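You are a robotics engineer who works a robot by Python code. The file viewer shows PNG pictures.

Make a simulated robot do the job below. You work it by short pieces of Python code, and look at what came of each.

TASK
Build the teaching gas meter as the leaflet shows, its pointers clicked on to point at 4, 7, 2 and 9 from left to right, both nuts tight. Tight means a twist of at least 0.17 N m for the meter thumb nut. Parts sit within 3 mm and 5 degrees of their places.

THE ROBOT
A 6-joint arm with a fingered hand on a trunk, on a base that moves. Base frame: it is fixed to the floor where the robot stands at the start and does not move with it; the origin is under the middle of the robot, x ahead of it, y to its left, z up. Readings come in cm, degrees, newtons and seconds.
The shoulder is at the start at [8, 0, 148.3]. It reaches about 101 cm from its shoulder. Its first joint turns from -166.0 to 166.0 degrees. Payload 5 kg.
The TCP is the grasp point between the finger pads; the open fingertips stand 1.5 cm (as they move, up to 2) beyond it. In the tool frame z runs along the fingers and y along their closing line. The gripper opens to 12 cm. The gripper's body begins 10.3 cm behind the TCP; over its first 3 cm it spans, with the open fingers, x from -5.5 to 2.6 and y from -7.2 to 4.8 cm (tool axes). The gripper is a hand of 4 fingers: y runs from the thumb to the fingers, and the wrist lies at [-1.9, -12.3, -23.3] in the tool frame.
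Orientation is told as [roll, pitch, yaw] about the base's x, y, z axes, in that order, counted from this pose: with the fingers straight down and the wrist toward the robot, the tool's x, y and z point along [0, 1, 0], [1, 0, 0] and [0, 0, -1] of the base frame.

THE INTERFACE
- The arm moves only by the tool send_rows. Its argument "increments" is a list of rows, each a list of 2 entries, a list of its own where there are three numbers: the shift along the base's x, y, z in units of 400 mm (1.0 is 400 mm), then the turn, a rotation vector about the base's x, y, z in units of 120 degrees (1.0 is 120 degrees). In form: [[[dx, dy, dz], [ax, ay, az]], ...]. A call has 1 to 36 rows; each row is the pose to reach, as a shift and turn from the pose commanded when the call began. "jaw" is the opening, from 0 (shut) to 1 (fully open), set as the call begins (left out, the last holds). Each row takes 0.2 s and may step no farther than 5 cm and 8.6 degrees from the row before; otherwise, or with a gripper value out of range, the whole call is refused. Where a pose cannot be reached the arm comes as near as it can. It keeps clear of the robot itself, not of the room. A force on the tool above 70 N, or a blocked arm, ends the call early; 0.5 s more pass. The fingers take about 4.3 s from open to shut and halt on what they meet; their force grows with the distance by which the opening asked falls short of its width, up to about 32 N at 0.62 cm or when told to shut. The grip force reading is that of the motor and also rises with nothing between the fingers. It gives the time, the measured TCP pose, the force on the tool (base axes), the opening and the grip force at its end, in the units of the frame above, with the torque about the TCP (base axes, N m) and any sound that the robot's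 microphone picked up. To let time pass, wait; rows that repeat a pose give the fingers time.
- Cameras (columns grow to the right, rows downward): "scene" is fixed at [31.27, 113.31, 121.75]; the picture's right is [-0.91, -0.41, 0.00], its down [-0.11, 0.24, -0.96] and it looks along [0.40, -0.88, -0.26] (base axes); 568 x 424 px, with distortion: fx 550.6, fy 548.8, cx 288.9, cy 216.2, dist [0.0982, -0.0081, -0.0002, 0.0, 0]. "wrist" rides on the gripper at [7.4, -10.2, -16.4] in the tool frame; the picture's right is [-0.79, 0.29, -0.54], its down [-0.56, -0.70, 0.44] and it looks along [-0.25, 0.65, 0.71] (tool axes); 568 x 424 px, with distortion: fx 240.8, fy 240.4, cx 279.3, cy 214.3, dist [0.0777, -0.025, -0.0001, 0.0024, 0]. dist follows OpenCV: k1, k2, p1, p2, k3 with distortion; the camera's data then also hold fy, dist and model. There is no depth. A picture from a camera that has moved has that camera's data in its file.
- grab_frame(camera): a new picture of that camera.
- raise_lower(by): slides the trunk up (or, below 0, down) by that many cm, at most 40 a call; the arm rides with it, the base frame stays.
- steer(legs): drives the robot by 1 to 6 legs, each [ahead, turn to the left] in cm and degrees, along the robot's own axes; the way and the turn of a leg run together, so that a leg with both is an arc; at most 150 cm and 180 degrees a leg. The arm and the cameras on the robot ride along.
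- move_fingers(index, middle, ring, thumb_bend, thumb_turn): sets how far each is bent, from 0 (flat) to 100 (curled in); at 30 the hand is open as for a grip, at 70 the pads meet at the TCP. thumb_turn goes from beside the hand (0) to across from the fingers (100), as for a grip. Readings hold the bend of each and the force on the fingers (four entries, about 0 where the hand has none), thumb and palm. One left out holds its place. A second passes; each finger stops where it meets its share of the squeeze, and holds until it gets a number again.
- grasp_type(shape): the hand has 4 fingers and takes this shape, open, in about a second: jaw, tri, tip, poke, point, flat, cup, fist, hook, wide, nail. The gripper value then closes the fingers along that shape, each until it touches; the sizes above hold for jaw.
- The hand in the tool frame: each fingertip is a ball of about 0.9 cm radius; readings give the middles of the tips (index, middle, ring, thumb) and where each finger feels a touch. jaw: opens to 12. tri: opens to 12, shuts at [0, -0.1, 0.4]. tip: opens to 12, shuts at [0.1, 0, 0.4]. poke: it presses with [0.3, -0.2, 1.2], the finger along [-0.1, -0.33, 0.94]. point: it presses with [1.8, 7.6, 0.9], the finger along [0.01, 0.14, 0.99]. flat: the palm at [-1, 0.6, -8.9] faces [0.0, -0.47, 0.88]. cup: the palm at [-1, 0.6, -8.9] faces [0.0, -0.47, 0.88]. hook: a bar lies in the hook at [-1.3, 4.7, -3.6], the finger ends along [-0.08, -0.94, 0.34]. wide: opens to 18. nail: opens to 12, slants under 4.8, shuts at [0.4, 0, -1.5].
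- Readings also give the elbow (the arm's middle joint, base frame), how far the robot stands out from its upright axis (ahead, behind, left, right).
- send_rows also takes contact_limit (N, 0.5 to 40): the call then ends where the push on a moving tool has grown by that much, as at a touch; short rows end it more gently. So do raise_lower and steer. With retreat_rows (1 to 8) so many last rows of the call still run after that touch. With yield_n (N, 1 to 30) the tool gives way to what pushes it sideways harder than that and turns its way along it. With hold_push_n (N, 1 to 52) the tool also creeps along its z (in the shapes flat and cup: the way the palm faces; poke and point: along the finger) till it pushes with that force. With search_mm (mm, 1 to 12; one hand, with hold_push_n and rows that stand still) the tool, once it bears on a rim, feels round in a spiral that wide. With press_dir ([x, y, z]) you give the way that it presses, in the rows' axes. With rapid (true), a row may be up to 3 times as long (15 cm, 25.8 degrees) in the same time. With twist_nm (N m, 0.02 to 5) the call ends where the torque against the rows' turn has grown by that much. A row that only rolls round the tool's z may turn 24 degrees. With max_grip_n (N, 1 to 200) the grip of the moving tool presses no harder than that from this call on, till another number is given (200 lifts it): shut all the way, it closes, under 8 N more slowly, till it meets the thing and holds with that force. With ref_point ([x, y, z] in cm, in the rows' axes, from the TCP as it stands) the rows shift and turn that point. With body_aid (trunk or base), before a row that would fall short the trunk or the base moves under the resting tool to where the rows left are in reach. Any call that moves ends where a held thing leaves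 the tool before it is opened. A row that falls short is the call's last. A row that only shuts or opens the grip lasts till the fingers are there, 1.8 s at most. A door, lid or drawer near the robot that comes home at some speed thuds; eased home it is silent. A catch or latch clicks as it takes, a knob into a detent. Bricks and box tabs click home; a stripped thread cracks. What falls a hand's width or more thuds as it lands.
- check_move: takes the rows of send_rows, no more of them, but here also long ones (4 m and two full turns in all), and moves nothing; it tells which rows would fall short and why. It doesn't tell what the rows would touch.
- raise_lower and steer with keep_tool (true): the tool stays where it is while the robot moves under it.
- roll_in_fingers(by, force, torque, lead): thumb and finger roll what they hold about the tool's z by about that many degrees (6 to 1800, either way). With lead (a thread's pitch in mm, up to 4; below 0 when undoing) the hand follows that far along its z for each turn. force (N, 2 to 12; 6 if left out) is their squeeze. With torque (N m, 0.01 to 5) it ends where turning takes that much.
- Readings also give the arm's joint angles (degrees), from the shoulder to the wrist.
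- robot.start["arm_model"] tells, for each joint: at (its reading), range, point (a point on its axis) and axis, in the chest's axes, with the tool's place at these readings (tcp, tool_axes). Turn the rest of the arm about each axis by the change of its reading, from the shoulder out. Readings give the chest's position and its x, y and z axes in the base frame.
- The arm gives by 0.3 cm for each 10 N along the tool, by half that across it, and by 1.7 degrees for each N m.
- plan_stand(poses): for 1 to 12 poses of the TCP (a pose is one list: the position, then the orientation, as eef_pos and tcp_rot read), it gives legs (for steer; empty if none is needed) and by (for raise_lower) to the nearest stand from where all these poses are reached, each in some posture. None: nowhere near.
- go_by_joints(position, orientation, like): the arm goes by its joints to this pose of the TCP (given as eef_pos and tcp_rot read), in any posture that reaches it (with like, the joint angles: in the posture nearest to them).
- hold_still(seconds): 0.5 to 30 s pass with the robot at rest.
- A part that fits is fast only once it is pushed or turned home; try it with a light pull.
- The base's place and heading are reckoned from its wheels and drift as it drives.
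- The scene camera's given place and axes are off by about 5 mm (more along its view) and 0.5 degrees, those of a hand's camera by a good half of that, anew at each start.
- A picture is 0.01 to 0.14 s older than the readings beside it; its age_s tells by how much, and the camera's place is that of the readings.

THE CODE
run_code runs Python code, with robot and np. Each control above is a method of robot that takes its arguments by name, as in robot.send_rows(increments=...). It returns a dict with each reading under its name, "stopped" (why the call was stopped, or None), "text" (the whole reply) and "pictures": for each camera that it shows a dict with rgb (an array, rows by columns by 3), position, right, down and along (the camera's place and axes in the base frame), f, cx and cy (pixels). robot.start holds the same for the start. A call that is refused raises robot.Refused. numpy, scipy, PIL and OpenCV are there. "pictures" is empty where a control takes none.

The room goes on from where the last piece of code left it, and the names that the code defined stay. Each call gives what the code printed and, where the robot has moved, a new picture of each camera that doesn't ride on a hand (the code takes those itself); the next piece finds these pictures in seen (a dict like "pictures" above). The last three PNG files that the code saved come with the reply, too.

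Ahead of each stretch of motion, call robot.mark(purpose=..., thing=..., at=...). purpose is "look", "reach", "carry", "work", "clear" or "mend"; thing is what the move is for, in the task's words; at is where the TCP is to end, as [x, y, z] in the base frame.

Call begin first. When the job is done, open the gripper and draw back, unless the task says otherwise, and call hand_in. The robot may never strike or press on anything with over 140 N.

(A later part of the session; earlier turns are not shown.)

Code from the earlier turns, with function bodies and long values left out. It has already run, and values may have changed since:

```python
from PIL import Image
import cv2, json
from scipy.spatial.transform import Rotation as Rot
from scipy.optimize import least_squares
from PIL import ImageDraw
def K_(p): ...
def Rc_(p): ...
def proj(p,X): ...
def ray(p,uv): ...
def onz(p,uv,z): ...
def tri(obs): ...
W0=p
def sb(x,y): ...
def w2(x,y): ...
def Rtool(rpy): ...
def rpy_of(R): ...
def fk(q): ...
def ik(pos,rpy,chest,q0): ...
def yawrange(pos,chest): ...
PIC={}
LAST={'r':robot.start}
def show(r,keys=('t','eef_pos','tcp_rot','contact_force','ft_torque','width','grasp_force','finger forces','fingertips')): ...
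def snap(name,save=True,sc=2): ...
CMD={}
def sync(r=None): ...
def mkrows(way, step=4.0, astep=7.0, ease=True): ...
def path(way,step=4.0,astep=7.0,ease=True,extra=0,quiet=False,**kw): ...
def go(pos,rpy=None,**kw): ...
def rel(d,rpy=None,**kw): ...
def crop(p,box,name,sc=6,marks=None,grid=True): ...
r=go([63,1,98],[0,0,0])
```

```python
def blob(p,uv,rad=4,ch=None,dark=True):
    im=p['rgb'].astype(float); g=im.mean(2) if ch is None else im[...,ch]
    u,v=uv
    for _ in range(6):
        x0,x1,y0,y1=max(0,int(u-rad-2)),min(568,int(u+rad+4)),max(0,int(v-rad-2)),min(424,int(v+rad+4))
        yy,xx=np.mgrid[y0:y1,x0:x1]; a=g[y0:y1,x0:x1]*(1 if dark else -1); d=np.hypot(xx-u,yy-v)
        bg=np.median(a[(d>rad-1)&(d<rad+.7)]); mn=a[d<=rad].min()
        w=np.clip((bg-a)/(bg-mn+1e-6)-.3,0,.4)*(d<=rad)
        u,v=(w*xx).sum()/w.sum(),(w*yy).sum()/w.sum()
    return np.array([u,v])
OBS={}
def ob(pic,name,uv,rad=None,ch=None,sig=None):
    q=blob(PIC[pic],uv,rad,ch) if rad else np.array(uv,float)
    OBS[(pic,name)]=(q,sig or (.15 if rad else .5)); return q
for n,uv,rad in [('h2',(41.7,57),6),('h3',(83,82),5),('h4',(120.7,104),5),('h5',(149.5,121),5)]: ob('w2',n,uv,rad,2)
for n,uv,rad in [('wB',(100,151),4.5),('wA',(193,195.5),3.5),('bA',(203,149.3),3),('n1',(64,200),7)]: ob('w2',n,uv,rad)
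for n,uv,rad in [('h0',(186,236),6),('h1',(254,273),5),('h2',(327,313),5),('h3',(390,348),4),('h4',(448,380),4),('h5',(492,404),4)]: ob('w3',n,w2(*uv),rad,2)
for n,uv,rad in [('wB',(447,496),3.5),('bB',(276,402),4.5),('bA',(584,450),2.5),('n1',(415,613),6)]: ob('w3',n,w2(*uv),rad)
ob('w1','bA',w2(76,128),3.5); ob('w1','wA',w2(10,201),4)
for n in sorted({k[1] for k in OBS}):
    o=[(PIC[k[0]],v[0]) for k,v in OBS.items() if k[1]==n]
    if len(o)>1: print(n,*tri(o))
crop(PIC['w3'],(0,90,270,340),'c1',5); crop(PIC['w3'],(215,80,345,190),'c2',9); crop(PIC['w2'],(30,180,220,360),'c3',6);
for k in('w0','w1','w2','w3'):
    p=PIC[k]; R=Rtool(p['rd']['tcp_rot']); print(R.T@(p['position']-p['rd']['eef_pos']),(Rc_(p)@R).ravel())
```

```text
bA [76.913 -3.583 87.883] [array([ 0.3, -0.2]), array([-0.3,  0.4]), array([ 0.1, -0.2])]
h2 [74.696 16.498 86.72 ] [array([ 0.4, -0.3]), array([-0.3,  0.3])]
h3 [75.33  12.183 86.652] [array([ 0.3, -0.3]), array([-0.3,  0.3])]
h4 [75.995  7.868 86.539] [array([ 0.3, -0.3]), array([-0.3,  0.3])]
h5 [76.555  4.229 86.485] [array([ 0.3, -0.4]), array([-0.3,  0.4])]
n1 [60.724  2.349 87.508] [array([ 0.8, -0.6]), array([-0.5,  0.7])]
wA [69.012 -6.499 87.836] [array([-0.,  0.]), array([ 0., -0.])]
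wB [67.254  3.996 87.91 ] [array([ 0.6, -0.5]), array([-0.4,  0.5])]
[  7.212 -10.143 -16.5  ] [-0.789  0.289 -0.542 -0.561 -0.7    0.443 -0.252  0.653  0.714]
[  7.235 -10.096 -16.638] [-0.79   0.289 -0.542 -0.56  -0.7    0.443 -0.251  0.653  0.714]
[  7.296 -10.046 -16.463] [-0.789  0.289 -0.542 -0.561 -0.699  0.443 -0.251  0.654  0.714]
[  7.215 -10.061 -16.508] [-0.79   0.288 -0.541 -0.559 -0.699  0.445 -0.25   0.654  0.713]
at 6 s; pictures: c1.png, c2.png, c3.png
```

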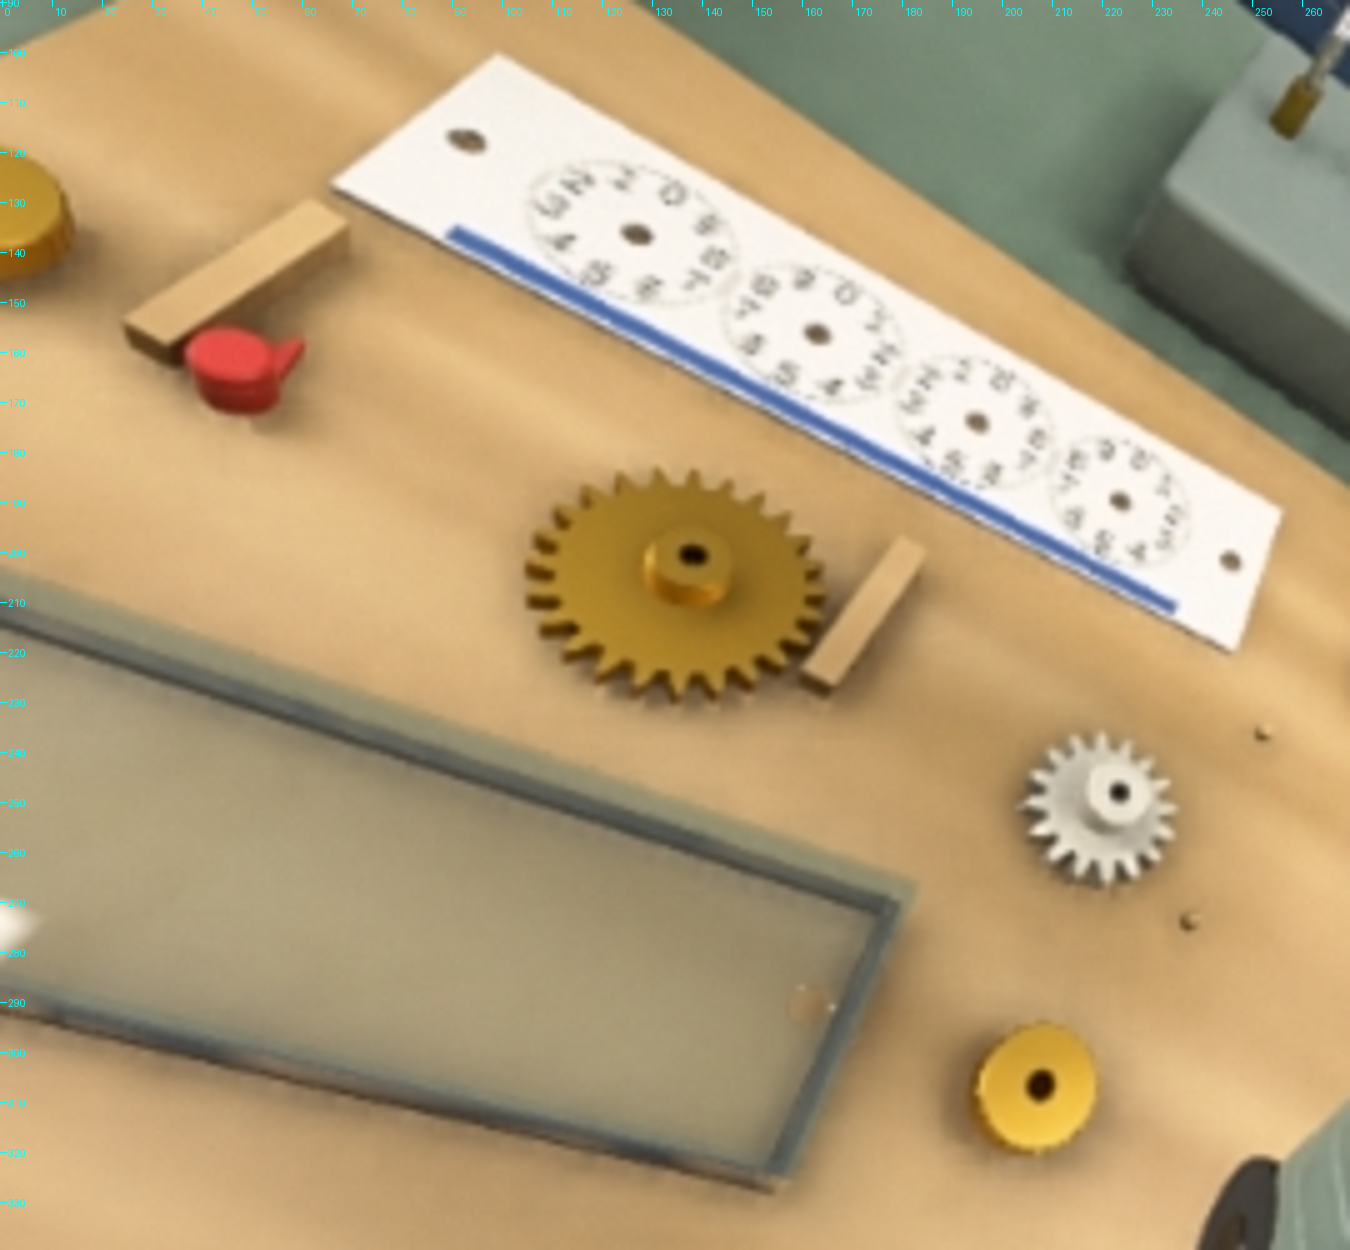

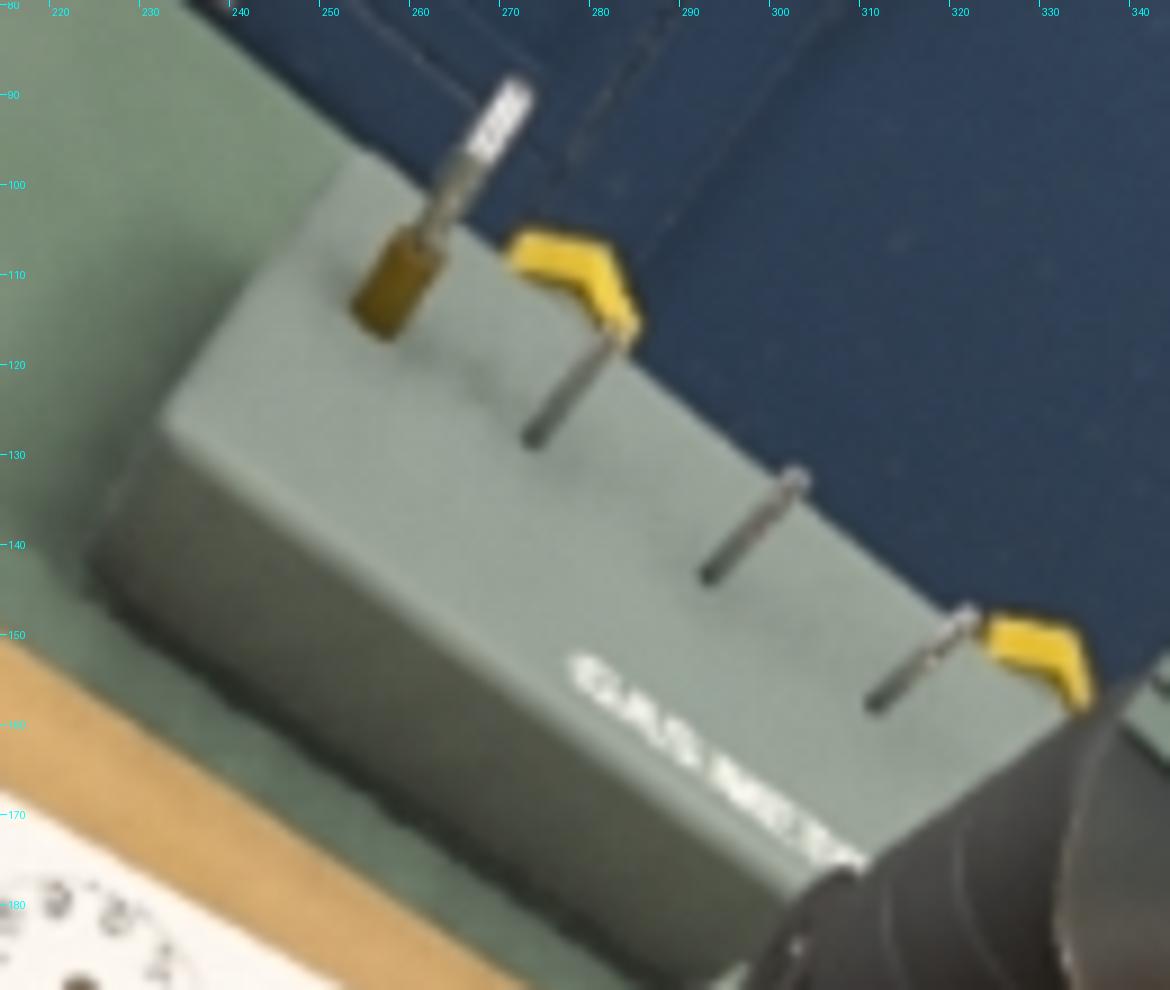

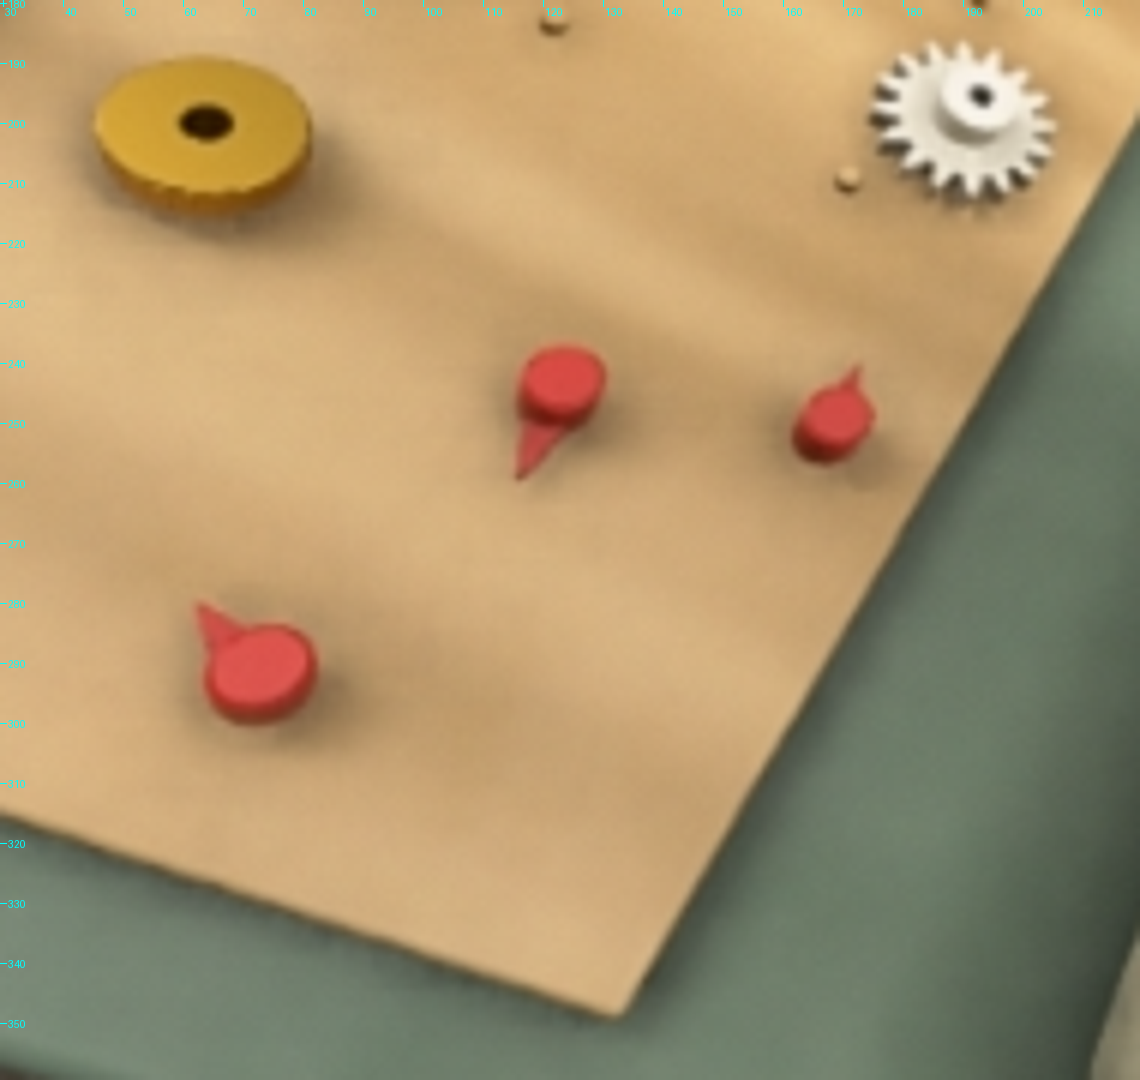

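```python
print(onz(PIC['w3'],OBS[('w3','bB')][0],87.9))
r=robot.grasp_type(shape='nail'); show(r)
r=go([66.5,13.5,93],[0,0,0],jaw=2.8/12,step=3); print(r['bend'])
snap('w4');
```

```text
[[66.923 14.532 87.9  ]]
stopped: None | t=7.3 eef_pos=[62.94, 1.06, 97.98] tcp_rot=[-0.1, 0.1, -0.1] contact_force=[-0.9, 0.0, 0.8] ft_torque=[0.0, 0.04, 0.02] width=11.32 grasp_force=0.0 finger forces=[0.0, 0.1, 0.1, 0.0, 0.0, 0.0] fingertips=[[-0.04, 6.83, 0.28], [-1.1, -0.37, -5.43], [-3.33, -0.83, -6.03], [0.03, -6.93, 0.2]]
stopped: None | t=9.2 eef_pos=[66.44, 13.42, 92.99] tcp_rot=[-0.2, 0.2, -0.1] contact_force=[-0.1, -0.1, 0.1] ft_torque=[-0.01, 0.01, -0.01] width=3.97 grasp_force=11.6 finger forces=[0.0, 0.1, 0.0, 0.0, 0.0, 0.0] fingertips=[[0.37, 2.41, -1.5], [-1.16, -0.38, -5.46], [-3.27, -0.85, -6.5], [0.32, -3.05, -1.54]]
   > joints allow a turn about the tool's z of: [60.0, -100.0]
[71.0, 93.0, 95.0, 46.0, 100.0]
at 9 s; pictures: scene, w4.png
```

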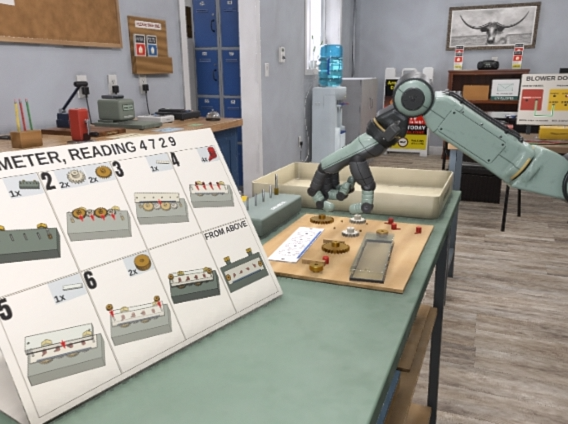

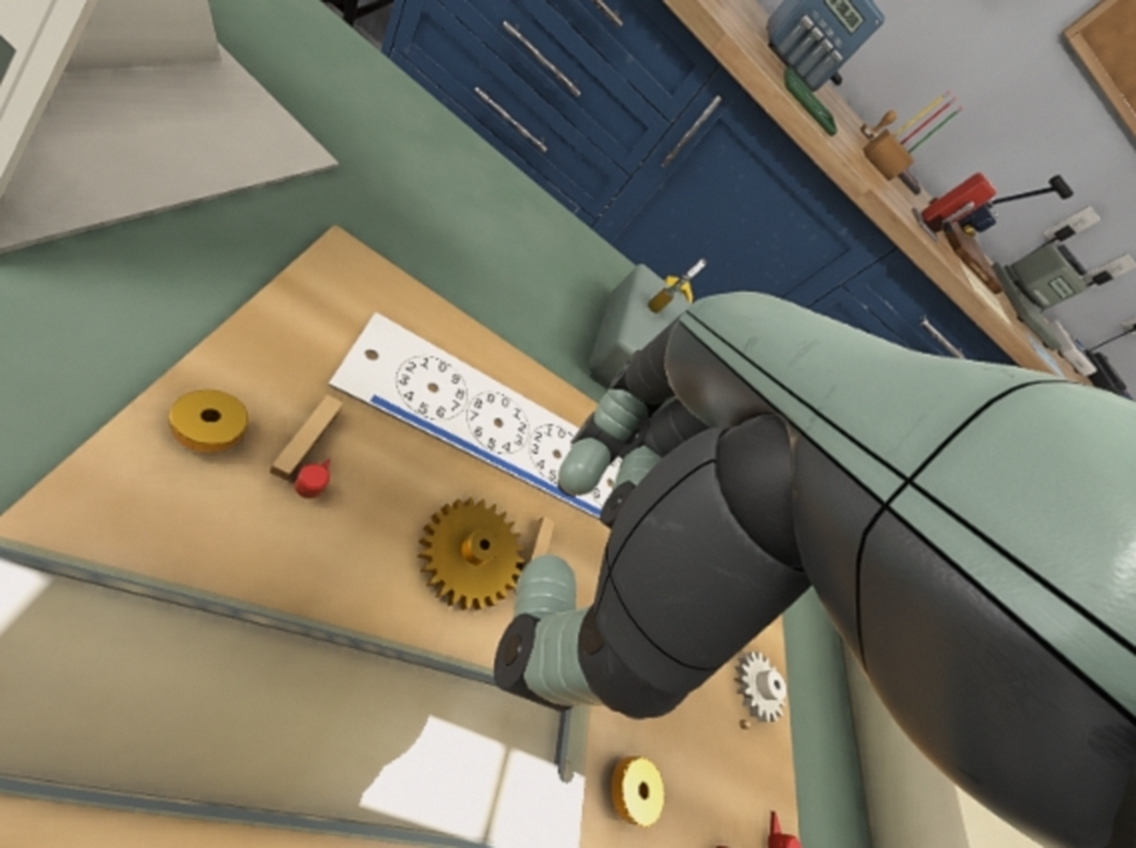

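```python
p=snap('w4b',save=False)
print(PIC['w4']['position'],p['position'],Rc_(PIC['w4'])[0],Rc_(p)[0])
for n,uv,rad in [('h0',(371,354),5),('h1',(433,387),4.5),('h2',(497,422),4),('h3',(556,453),3.5)]: ob('w4b',n,w2(*uv),rad,2)
for n,uv,rad in [('bB',(484,544),4),('n1',(644,790),6.5),('n2',(210,415),7.5),('wA',(777,684),4)]: ob('w4b',n,w2(*uv),rad)
for n in sorted({k[1] for k in OBS}):
    o=[(PIC[k[0]],v[0]) for k,v in OBS.items() if k[1]==n]
    if len(o)>1: print(n,*tri(o))
crop(p,(195,180,345,365),'c1',7,marks=[v[0] for k,v in OBS.items() if k[0]=='w4b']);
crop(seen['scene'],(290,140,420,270),'c2',9);
```

```text
[ 56.3   20.71 109.44] [ 56.3   20.71 109.44] [ 0.287 -0.79   0.542] [ 0.287 -0.79   0.542]
bA [76.913 -3.583 87.883] [array([ 0.3, -0.2]), array([-0.3,  0.4]), array([ 0.1, -0.2])]
bB [66.765 14.478 88.129] [array([-0.2,  0.2]), array([ 0.2, -0.3])]
h0 [73.413 24.34  87.023] [array([-0.3,  0.4]), array([ 0.3, -0.5])]
h1 [74.014 20.774 86.865] [array([-0.3,  0.4]), array([ 0.3, -0.4])]
h2 [74.675 16.489 86.725] [array([ 0.3, -0.3]), array([-0.3,  0.4]), array([ 0.1, -0.2])]
h3 [75.302 12.172 86.666] [array([ 0.2, -0.3]), array([-0.3,  0.4]), array([ 0.1, -0.2])]
h4 [75.995  7.868 86.539] [array([ 0.3, -0.3]), array([-0.3,  0.3])]
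h5 [76.555  4.229 86.485] [array([ 0.3, -0.4]), array([-0.3,  0.4])]
n1 [60.748  2.349 87.499] [array([ 1. , -0.7]), array([-0.4,  0.5]), array([-0.2,  0.5])]
wA [69.087 -6.466 87.778] [array([-0.1, -0.3]), array([ 0.4, -0.1]), array([-0.1,  0.5])]
wB [67.254  3.996 87.91 ] [array([ 0.6, -0.5]), array([-0.4,  0.5])]
at 9 s; pictures: c1.png, c2.png
```

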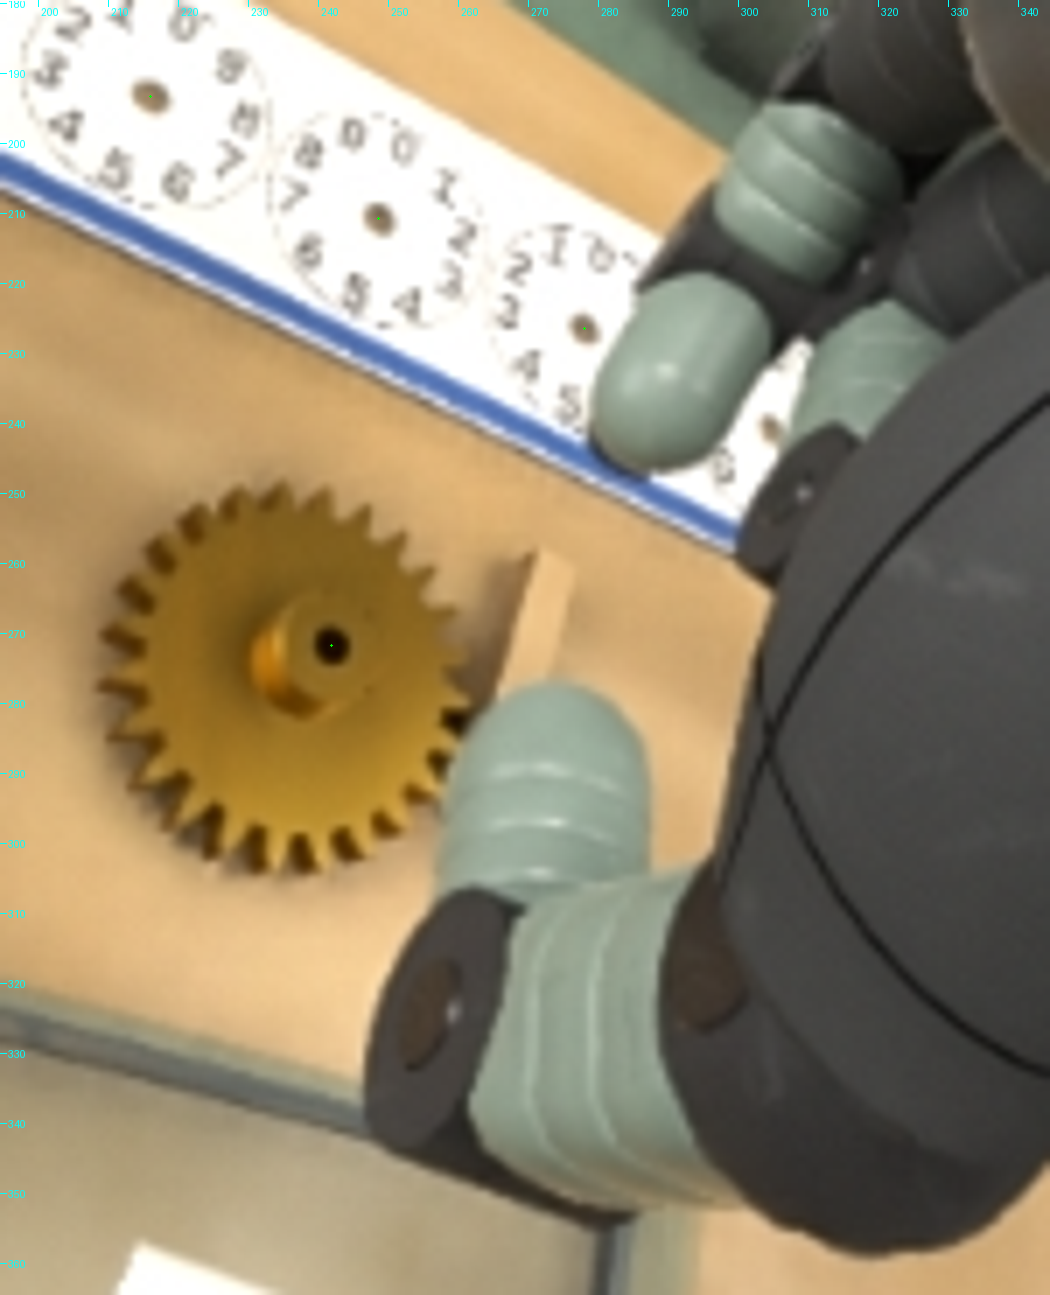

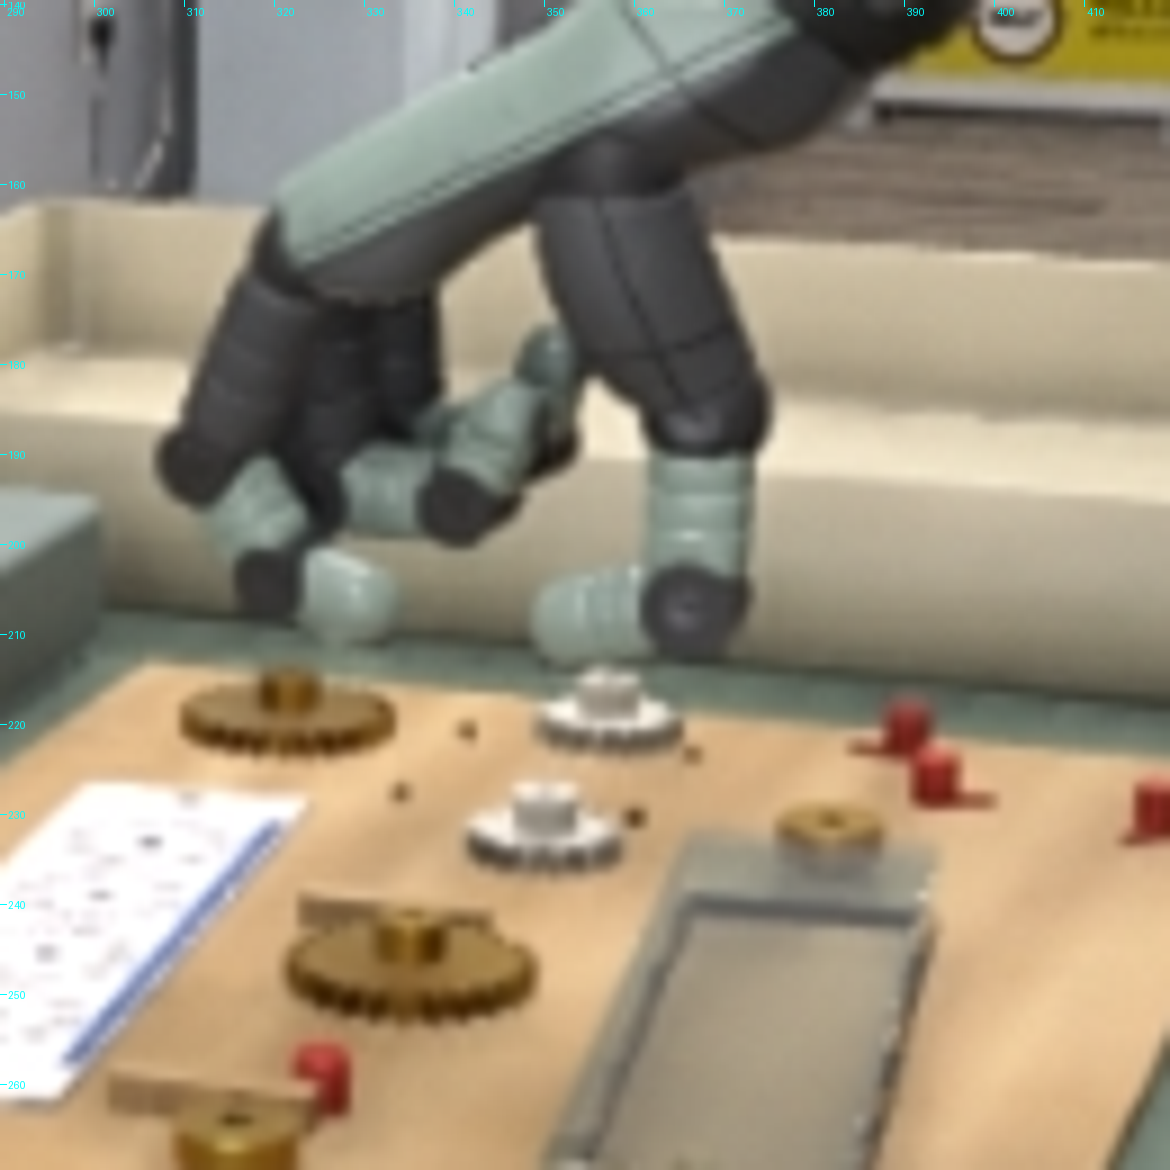

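```python
def corner(p,uv,w=3):
    g=cv2.cvtColor(p['rgb'],cv2.COLOR_RGB2GRAY) if False else p['rgb'][...,2].copy()
    c=np.array([[uv]],np.float32); cv2.cornerSubPix(g,c,(w,w),(-1,-1),(3,40,.001)); return c[0,0].astype(float)
ob('w2','a1b',(193.7,55.3));ob('w2','a2b',(217.3,74.3));ob('w2','a3b',(239.2,92));ob('w2','a4b',(259.8,108.5))
ob('w2','a1t',(198.7,37.3));ob('w2','a2t',(223.3,58.3));ob('w2','a3t',(246,78));
ob('w3','a1b',(273.6,128.5));ob('w3','a2b',(293.2,143.5));ob('w3','a3b',(311.6,158))
ob('w3','a2t',(303.1,132.5));ob('w3','a3t',(322.1,147.8))
ob('w2','peg1',(151,153.2));ob('w2','peg2',(122,182.6));ob('w3','peg1',(252.6,235.5));ob('w3','peg2',(237.8,273.3))
ob('w2','peg3',(171,209));ob('w4b','peg3',w2(747,723))
ob('w2','pc1',(166,115.3));ob('w3','pc1',(255.8,192));ob('w2','pc2',(146.3,137.5));ob('w3','pc2',(246.5,219.5))
ob('w3','pc3',(65.5,126.3));ob('w3','pc4',(99,100));ob('w4b','pc3',w2(329,384));ob('w4b','pc4',w2(376,312))
ob('w2','a0t',(179.8,1.5));ob('w3','a0t',(272.2,89.3));ob('w4b','a0t',w2(703.5,262))
ob('w2','a5t',(292,99.5));ob('w1','a5t',w2(310,53))
ob('w1','a4t',w2(262.5,48));ob('w1','a4b',w2(259,80));ob('w1','a3t',w2(209,4));ob('w1','a3b',w2(207,41))
del PIC['w4']
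def he0():
    ts=[];Rs=[]
    for k,p in PIC.items():
        R=Rtool(p['rd']['tcp_rot']); ts.append(R.T@(p['position']-p['rd']['eef_pos'])); Rs.append(Rc_(p)@R)
    return np.median(ts,0),Rot.from_matrix(np.array(Rs)).mean().as_matrix()
HT,HR=he0()
PT={};COR={};HE=np.zeros(6)
EXTRA=[]
def cam(p,he,c):
    # tool pose implied by the given camera, corrected by c; camera on it corrected by he
    Rt=Rc_(p).T@HR; pt=p['position']-Rt@HT
    pt=(pt+np.array(p['rd']['eef_pos']))/2 if p.get('avg',True) else pt
    Rt=Rot.from_rotvec(np.radians(c[3:])).as_matrix()@Rt; pt=pt+c[:3]
    M=(Rt@Rot.from_rotvec(np.radians(he[3:6])).as_matrix()@HR.T).T
    q=dict(p); q.update(position=pt+Rt@(HT+he[:3]),right=M[0],down=M[1],along=M[2],tp=pt,tR=Rt); return q
def C(k): return cam(PIC[k],HE,COR.get(k,np.zeros(6)))
def BA(verbose=True,sp=.05,sr=.08):
    global HE
    from collections import Counter
    cnt=Counter(k[1] for k in OBS); names=sorted(n for n in cnt if cnt[n]>1); pics=sorted({k[0] for k in OBS if k[1] in names})
    X0=[tri([(C(k[0]),v[0]) for k,v in OBS.items() if k[1]==n])[0] for n in names]
    by={k:[(names.index(n),v[0],v[1]) for (kk,n),v in OBS.items() if kk==k and n in names] for k in pics}
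    npi=len(pics)
    def f(x,det=False):
        he=x[:6];cs=x[6:6+6*npi].reshape(-1,6);X=x[6+6*npi:].reshape(-1,3);res=[he/.3];D={}
        for k,c in zip(pics,cs):
            s=[.3,.3,.1,.15,.15,.3] if k in('w0','w1') else [sp]*3+[sr]*3
            res.append(c/s); q=cam(PIC[k],he,c); o=by[k]
            e=proj(q,X[[i for i,_,_ in o]])-np.array([u for _,u,_ in o])
            res.append((e/np.array([[s_] for _,_,s_ in o])).ravel()); D[k]={names[i]:np.round(ee,1).tolist() for (i,_,s_),ee in zip(o,e) if np.abs(ee).max()>2*s_}
        P=dict(zip(names,X))
        for g in EXTRA: res.append(np.atleast_1d(g(P,he)))
        return D if det else np.concatenate(res)
    x0=np.r_[HE,np.concatenate([COR.get(k,np.zeros(6)) for k in pics]),np.ravel(X0)]
    s=least_squares(f,x0,loss='soft_l1',f_scale=2,max_nfev=25); x=s.x
    cov=np.sqrt(np.diag(np.linalg.inv(s.jac.T@s.jac)))
    HE=x[:6]; COR.update(zip(pics,x[6:6+6*npi].reshape(-1,6))); PT.update(zip(names,x[6+6*npi:].reshape(-1,3)))
    print('cost',round(2*s.cost,1),'dof',len(s.fun)-len(x),'HE',HE,'+-',cov[:6])
    D=f(x,True)
    for k in (pics if verbose else [k for k in PIC if k in pics][-3:]): print(k,COR[k],D[k])
    if verbose:
        for n,sd in zip(names,cov[6+6*npi:].reshape(-1,3)): print(n,PT[n],sd)
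BA()
```

```text
cost 12.7 dof 42 HE [ 0.002  0.001  0.003  0.022 -0.213  0.391] +- [0.3   0.3   0.3   0.287 0.151 0.148]
w1 [ 0.041  0.108 -0.006  0.018 -0.006  0.169] {}
w2 [ 0.024  0.     0.011 -0.032  0.     0.023] {}
w3 [-0.026 -0.032 -0.038 -0.018  0.026 -0.004] {}
w4b [ 0.001  0.028  0.027  0.031 -0.023 -0.057] {}
a0t [90.723 10.069 95.352] [0.356 0.323 0.365]
a1b [91.258  6.402 89.917] [0.435 0.333 0.403]
a2b [91.467  2.023 89.965] [0.446 0.331 0.408]
a2t [91.267  2.052 92.989] [0.43  0.328 0.394]
a3b [91.509 -2.369 90.048] [0.376 0.329 0.383]
a3t [91.595 -2.329 92.93 ] [0.371 0.328 0.379]
a4b [91.766 -6.78  90.052] [0.426 0.339 0.411]
a5t [ 92.052 -10.435  95.246] [0.418 0.333 0.399]
bA [76.875 -3.907 87.866] [0.339 0.317 0.337]
bB [66.84  14.273 87.942] [0.328 0.312 0.321]
h0 [73.689 24.2   86.689] [0.338 0.316 0.342]
h1 [74.229 20.574 86.595] [0.337 0.315 0.338]
h2 [74.845 16.238 86.534] [0.334 0.315 0.332]
h3 [75.421 11.887 86.521] [0.334 0.316 0.331]
h4 [76.052  7.56  86.431] [0.338 0.317 0.335]
h5 [76.572  3.908 86.408] [0.34  0.318 0.336]
n1 [60.706  2.137 87.473] [0.33  0.312 0.312]
pc1 [79.445  3.248 86.479] [0.382 0.324 0.382]
pc2 [73.836  2.544 86.439] [0.36  0.32  0.365]
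pc3 [70.631 24.731 86.756] [0.348 0.321 0.369]
pc4 [76.302 25.479 86.833] [0.372 0.327 0.385]
peg1 [72.035  0.705 86.482] [0.356 0.319 0.363]
peg2 [66.11   0.331 86.385] [0.343 0.317 0.348]
peg3 [66.426 -5.63  86.581] [0.341 0.319 0.33 ]
wA [69.035 -6.759 87.824] [0.337 0.314 0.324]
wB [67.257  3.742 87.847] [0.331 0.313 0.32 ]
at 9 s; pictures: none, as the robot has not moved
```

```python
def flat(names,s=.02):
    def g(P,he):
        z=np.array([P[n][2] for n in names if n in P]); return (z-z.mean())/s
    return g
EXTRA[:]=[flat(['h0','h1','h2','h3','h4','h5']),flat(['bA','bB','wA','wB'],.03)]
BA()
def sphere_outline(q,c,r,n=40):
    d=c-q['position']; L=np.linalg.norm(d); d/=L; a=np.cross(d,[0,0,1.]);a/=np.linalg.norm(a);b=np.cross(d,a)
    t=np.linspace(0,2*np.pi,n,endpoint=False)
    return proj(q,c+r*(np.outer(np.cos(t),a)+np.outer(np.sin(t),b)))
def circ(c,r,n=40,R=np.eye(3)):
    t=np.linspace(0,2*np.pi,n,endpoint=False); return np.array(c)+r*np.c_[np.cos(t),np.sin(t),0*t]@R.T
r=robot.hold_still(seconds=.5); show(r)
q=C('w3'); m=np.vstack([sphere_outline(q,q['tp']+q['tR']@np.array(t),.9) for t in q['rd']['fingertips']])
crop(q,(210,170,340,400),'c1',6,marks=m)
q=C('w4b'); m=np.vstack([sphere_outline(q,q['tp']+q['tR']@np.array(t),.9) for t in r['fingertips']]+[proj(q,circ(PT['bB'],.65)),proj(q,circ(PT['bB']-[0,0,.9],.65)),proj(q,circ(PT['bB']-[0,0,.9],2.86,80))])
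crop(q,(200,200,330,330),'c2',9,marks=m);
```

```text
cost 18.7 dof 52 HE [ 0.002  0.002  0.004  0.052 -0.377  0.433] +- [0.3   0.3   0.3   0.225 0.103 0.146]
w1 [ 0.031  0.18   0.016  0.047 -0.032  0.124] {}
w2 [ 0.025  0.005  0.026 -0.039 -0.02   0.006] {}
w3 [-0.021 -0.044 -0.048 -0.035  0.027 -0.016] {}
w4b [-0.004  0.033  0.014  0.037  0.005 -0.024] {}
a0t [90.776  9.986 95.292] [0.35  0.321 0.346]
a1b [91.245  6.284 89.89 ] [0.43  0.328 0.383]
a2b [91.445  1.907 89.955] [0.441 0.326 0.386]
a2t [91.247  1.946 92.976] [0.427 0.324 0.372]
a3b [91.487 -2.484 90.044] [0.374 0.325 0.35 ]
a3t [91.576 -2.436 92.923] [0.37  0.324 0.347]
a4b [91.734 -6.89  90.058] [0.426 0.335 0.373]
a5t [ 92.016 -10.529  95.257] [0.418 0.33  0.362]
bA [76.859 -4.012 87.869] [0.334 0.312 0.319]
bB [66.862 14.182 87.855] [0.317 0.307 0.316]
h0 [73.817 24.171 86.452] [0.321 0.314 0.325]
h1 [74.303 20.502 86.443] [0.321 0.312 0.325]
h2 [74.879 16.149 86.446] [0.322 0.311 0.325]
h3 [75.448 11.789 86.449] [0.323 0.311 0.324]
h4 [76.019  7.435 86.439] [0.326 0.311 0.325]
h5 [76.526  3.786 86.439] [0.328 0.311 0.325]
n1 [60.693  2.04  87.476] [0.32  0.306 0.311]
pc1 [79.426  3.131 86.473] [0.373 0.318 0.371]
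pc2 [73.818  2.432 86.438] [0.351 0.314 0.358]
pc3 [70.712 24.691 86.562] [0.336 0.32  0.359]
pc4 [76.421 25.443 86.628] [0.358 0.325 0.374]
peg1 [72.014  0.596 86.489] [0.347 0.313 0.356]
peg2 [66.092  0.227 86.398] [0.333 0.31  0.344]
peg3 [66.408 -5.726 86.608] [0.33  0.313 0.324]
wA [69.02  -6.855 87.851] [0.326 0.31  0.316]
wB [67.242  3.638 87.851] [0.32  0.308 0.316]
stopped: None | t=9.9 eef_pos=[66.42, 13.42, 92.99] tcp_rot=[-0.1, 0.1, -0.1] contact_force=[-0.1, -0.6, -0.3] ft_torque=[0.03, 0.0, -0.04] width=2.98 grasp_force=0.3 finger forces=[0.0, 0.0, 0.0, 0.0, 0.0, 0.0] fingertips=[[0.42, 2.3, -1.45], [-1.15, -0.46, -5.64], [-3.27, -0.85, -6.5], [0.33, -2.52, -1.61]]
   > mean force: [-0.26, 0.36, -0.13]
at 10 s; pictures: scene, c1.png, c2.png
```

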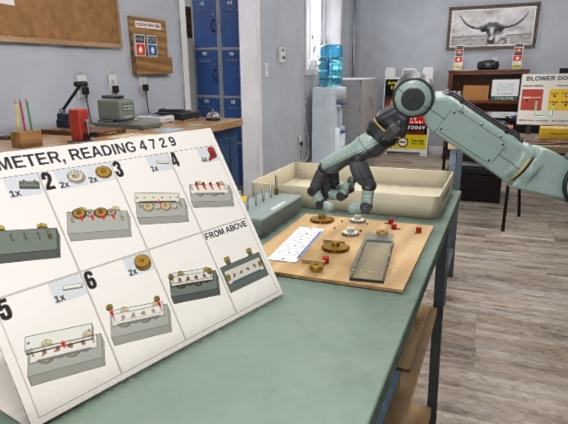

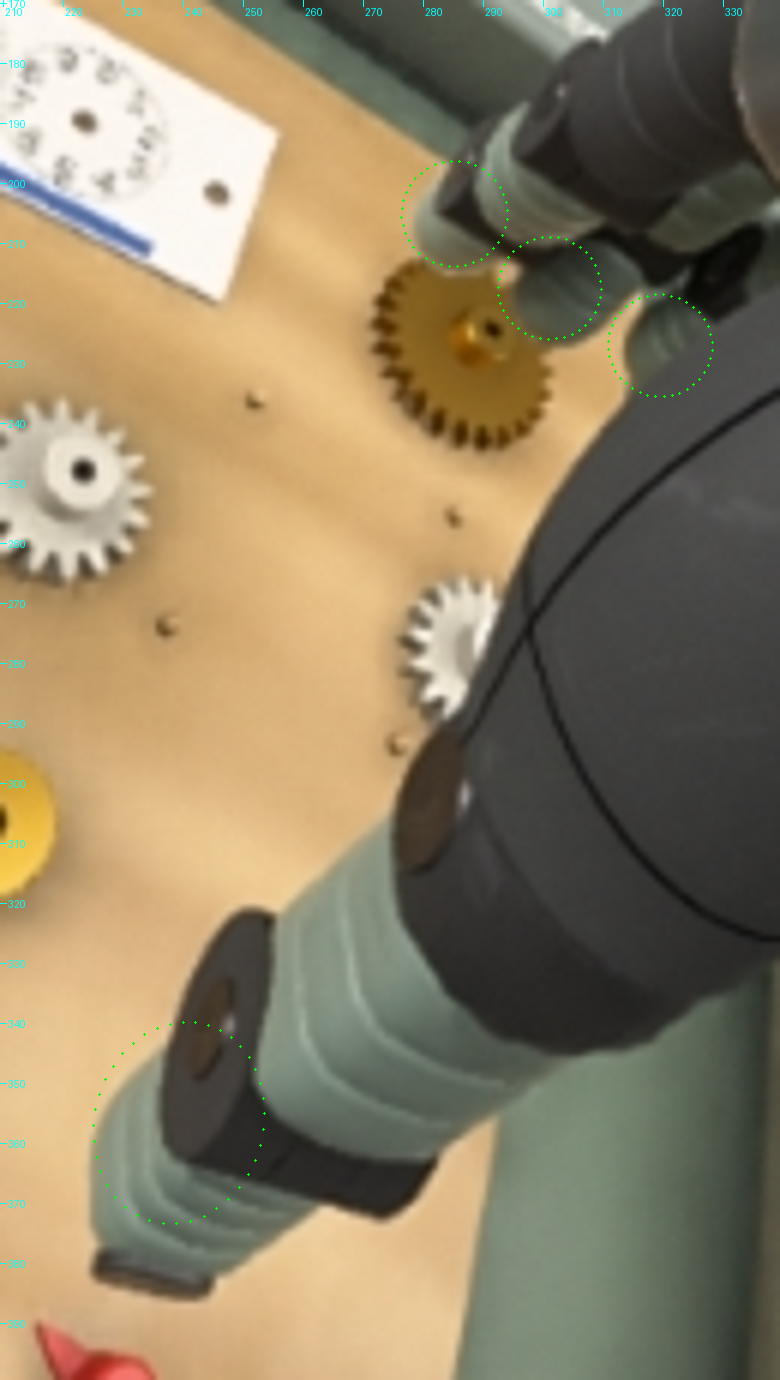

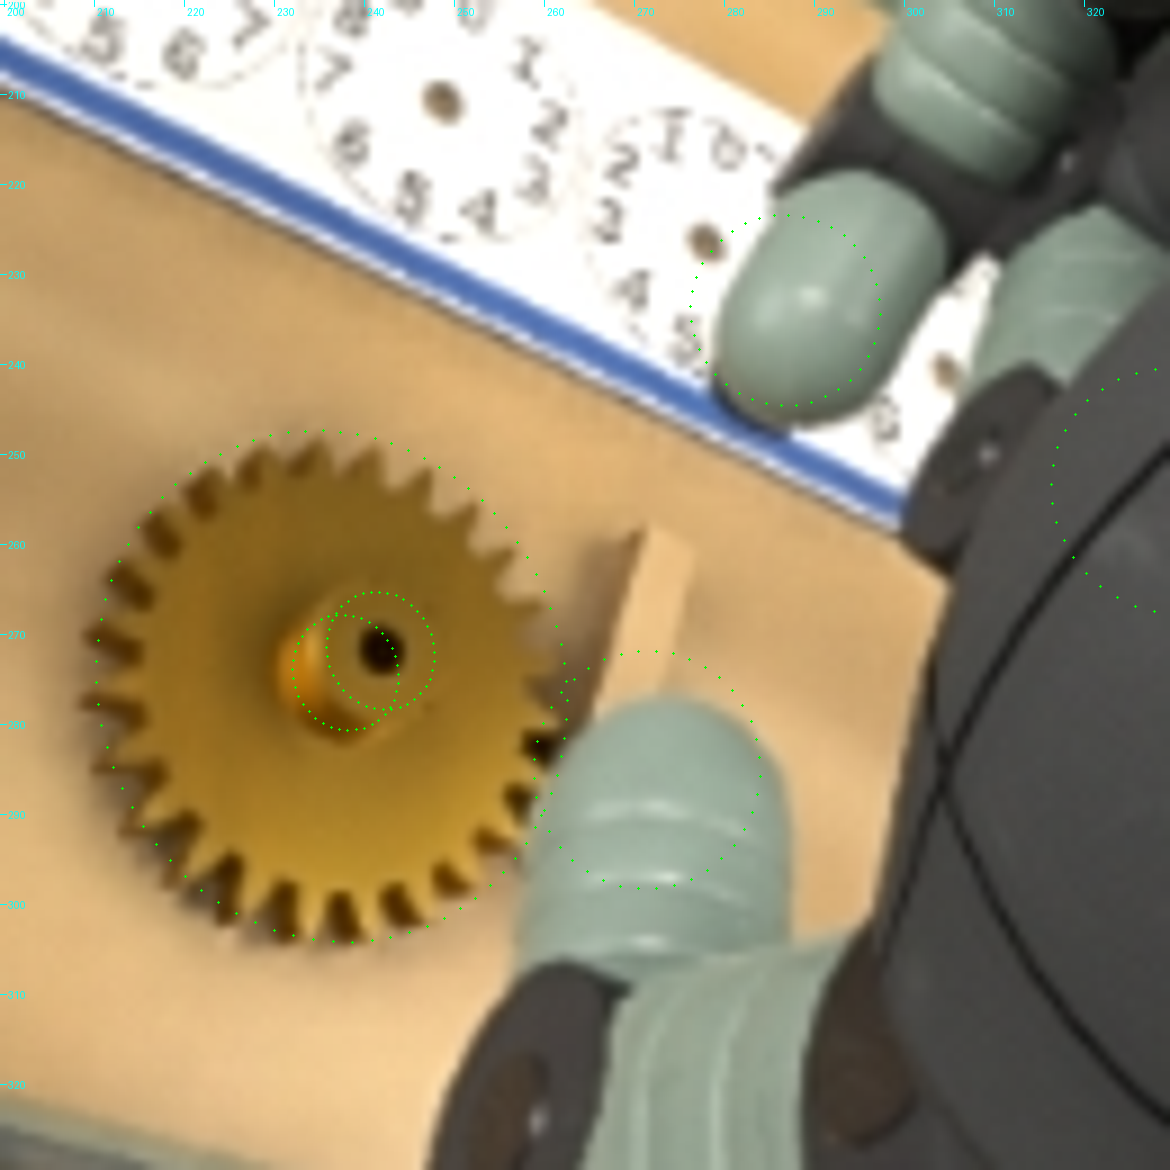

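```python
p=snap('w4c',save=False); COR['w4c']=COR['w4b']
q=C('w4c'); m=np.vstack([sphere_outline(q,q['tp']+q['tR']@np.array(t),.9) for t in r['fingertips']]+[proj(q,circ(PT['bB'],.8)),proj(q,circ(PT['bB']-[0,0,.9],.8)),proj(q,circ(PT['bB']-[0,0,.9],2.8,80))])
crop(q,(200,200,330,330),'c2',9,marks=m);
```

```text
at 10 s; pictures: c2.png
```

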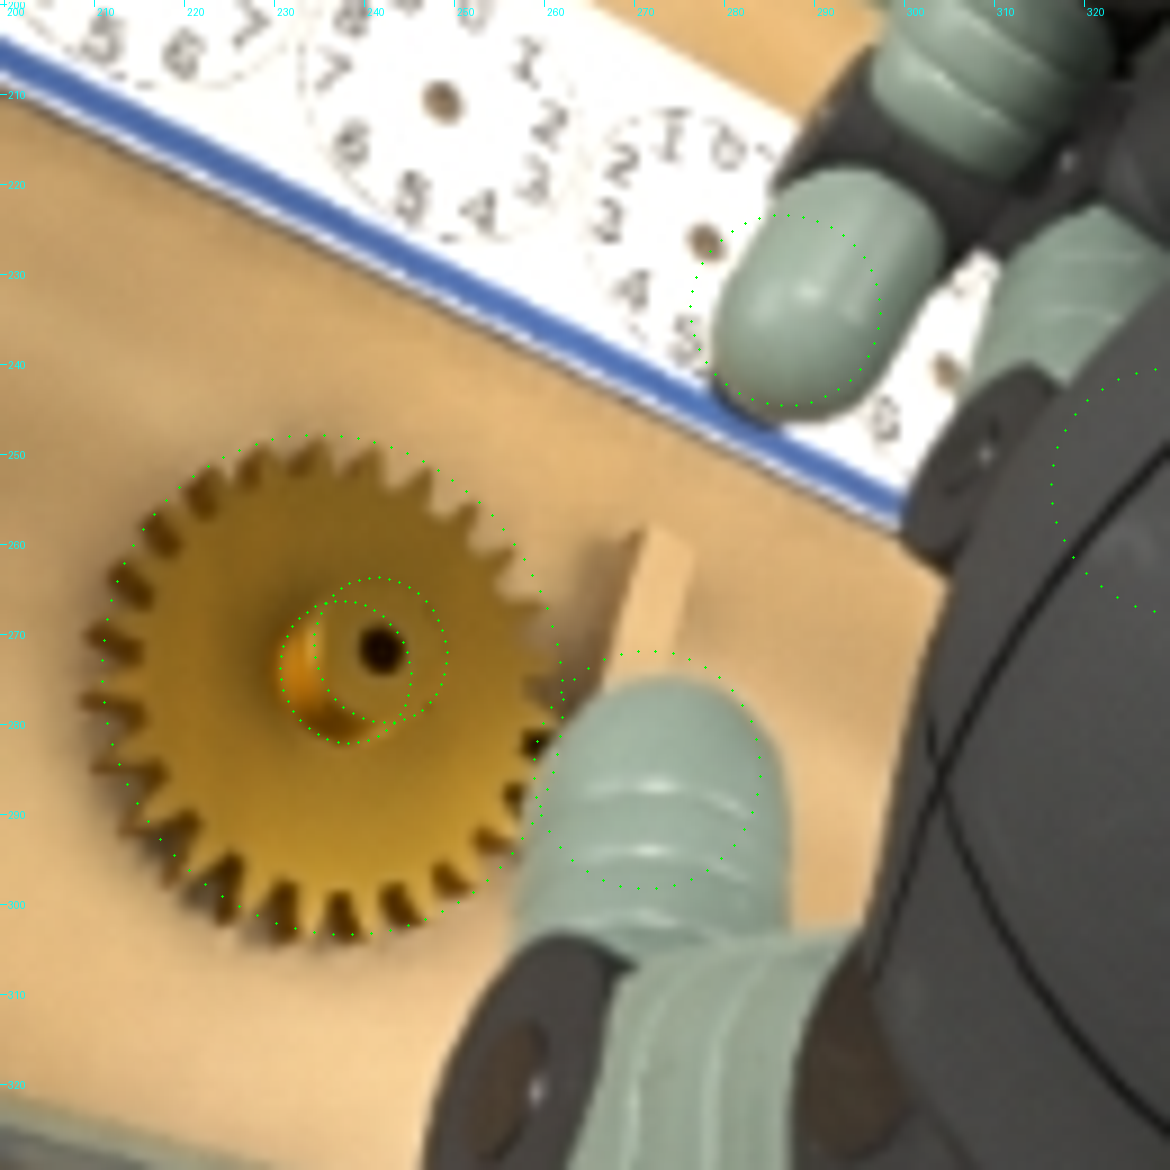

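```python
def toolcam(he=None):
    he=HE if he is None else he
    M=(Rot.from_rotvec(np.radians(he[3:6])).as_matrix()@HR.T).T
    q=dict(W0); q.update(position=HT+he[:3],right=M[0],down=M[1],along=M[2]); return q
TIPOBS=[([0.42,2.3,-1.45],(288.7,236)),([0.33,-2.52,-1.61],(273.3,287.3)),([0.83,6.8,0.33],(287,206.3)),([-1.42,6.89,0.53],(303.2,218.6))]
EXTRA.append(lambda P,he:((proj(toolcam(he),[a for a,b in TIPOBS])-np.array([b for a,b in TIPOBS]))/1.0).ravel())
del PIC['w4c']
BA(False); print(PT['bB'],PT['h2'])
g=PT['bB']
robot.mark(purpose='reach',thing='brass gear',at=[g[0]+.1,g[1]-.38,86.3])
r=go([g[0]+.1,g[1]-.38,88.2],[0,0,0],step=2.5)
p=snap('w5',save=False); crop(p,(200,190,340,330),'c1',8,marks=proj(C('w5'),circ(g,.8)));
```

```text
cost 19.8 dof 60 HE [ 0.16   0.131  0.109  0.074 -0.369  0.423] +- [0.099 0.134 0.182 0.212 0.102 0.142]
w2 [ 0.027  0.004  0.025 -0.041 -0.022  0.004] {}
w3 [-0.021 -0.045 -0.047 -0.036  0.026 -0.017] {}
w4b [-0.007  0.034  0.015  0.036  0.006 -0.026] {}
[66.981 14.345 87.743] [74.997 16.314 86.332]
stopped: None | t=10.9 eef_pos=[67.01, 13.96, 88.16] tcp_rot=[-0.1, 0.2, 0.0] contact_force=[-0.5, -0.3, 0.8] ft_torque=[0.02, 0.0, -0.02] width=2.75 grasp_force=0.1 finger forces=[0.0, 0.0, 0.1, 0.0, 0.0, 0.1] fingertips=[[0.42, 2.3, -1.45], [-1.18, -0.42, -5.5], [-3.34, -0.74, -6.49], [0.25, -2.37, -1.57]]
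   > joints allow a turn about the tool's z of: [70.0, -110.0]
at 11 s; pictures: scene, c1.png
```

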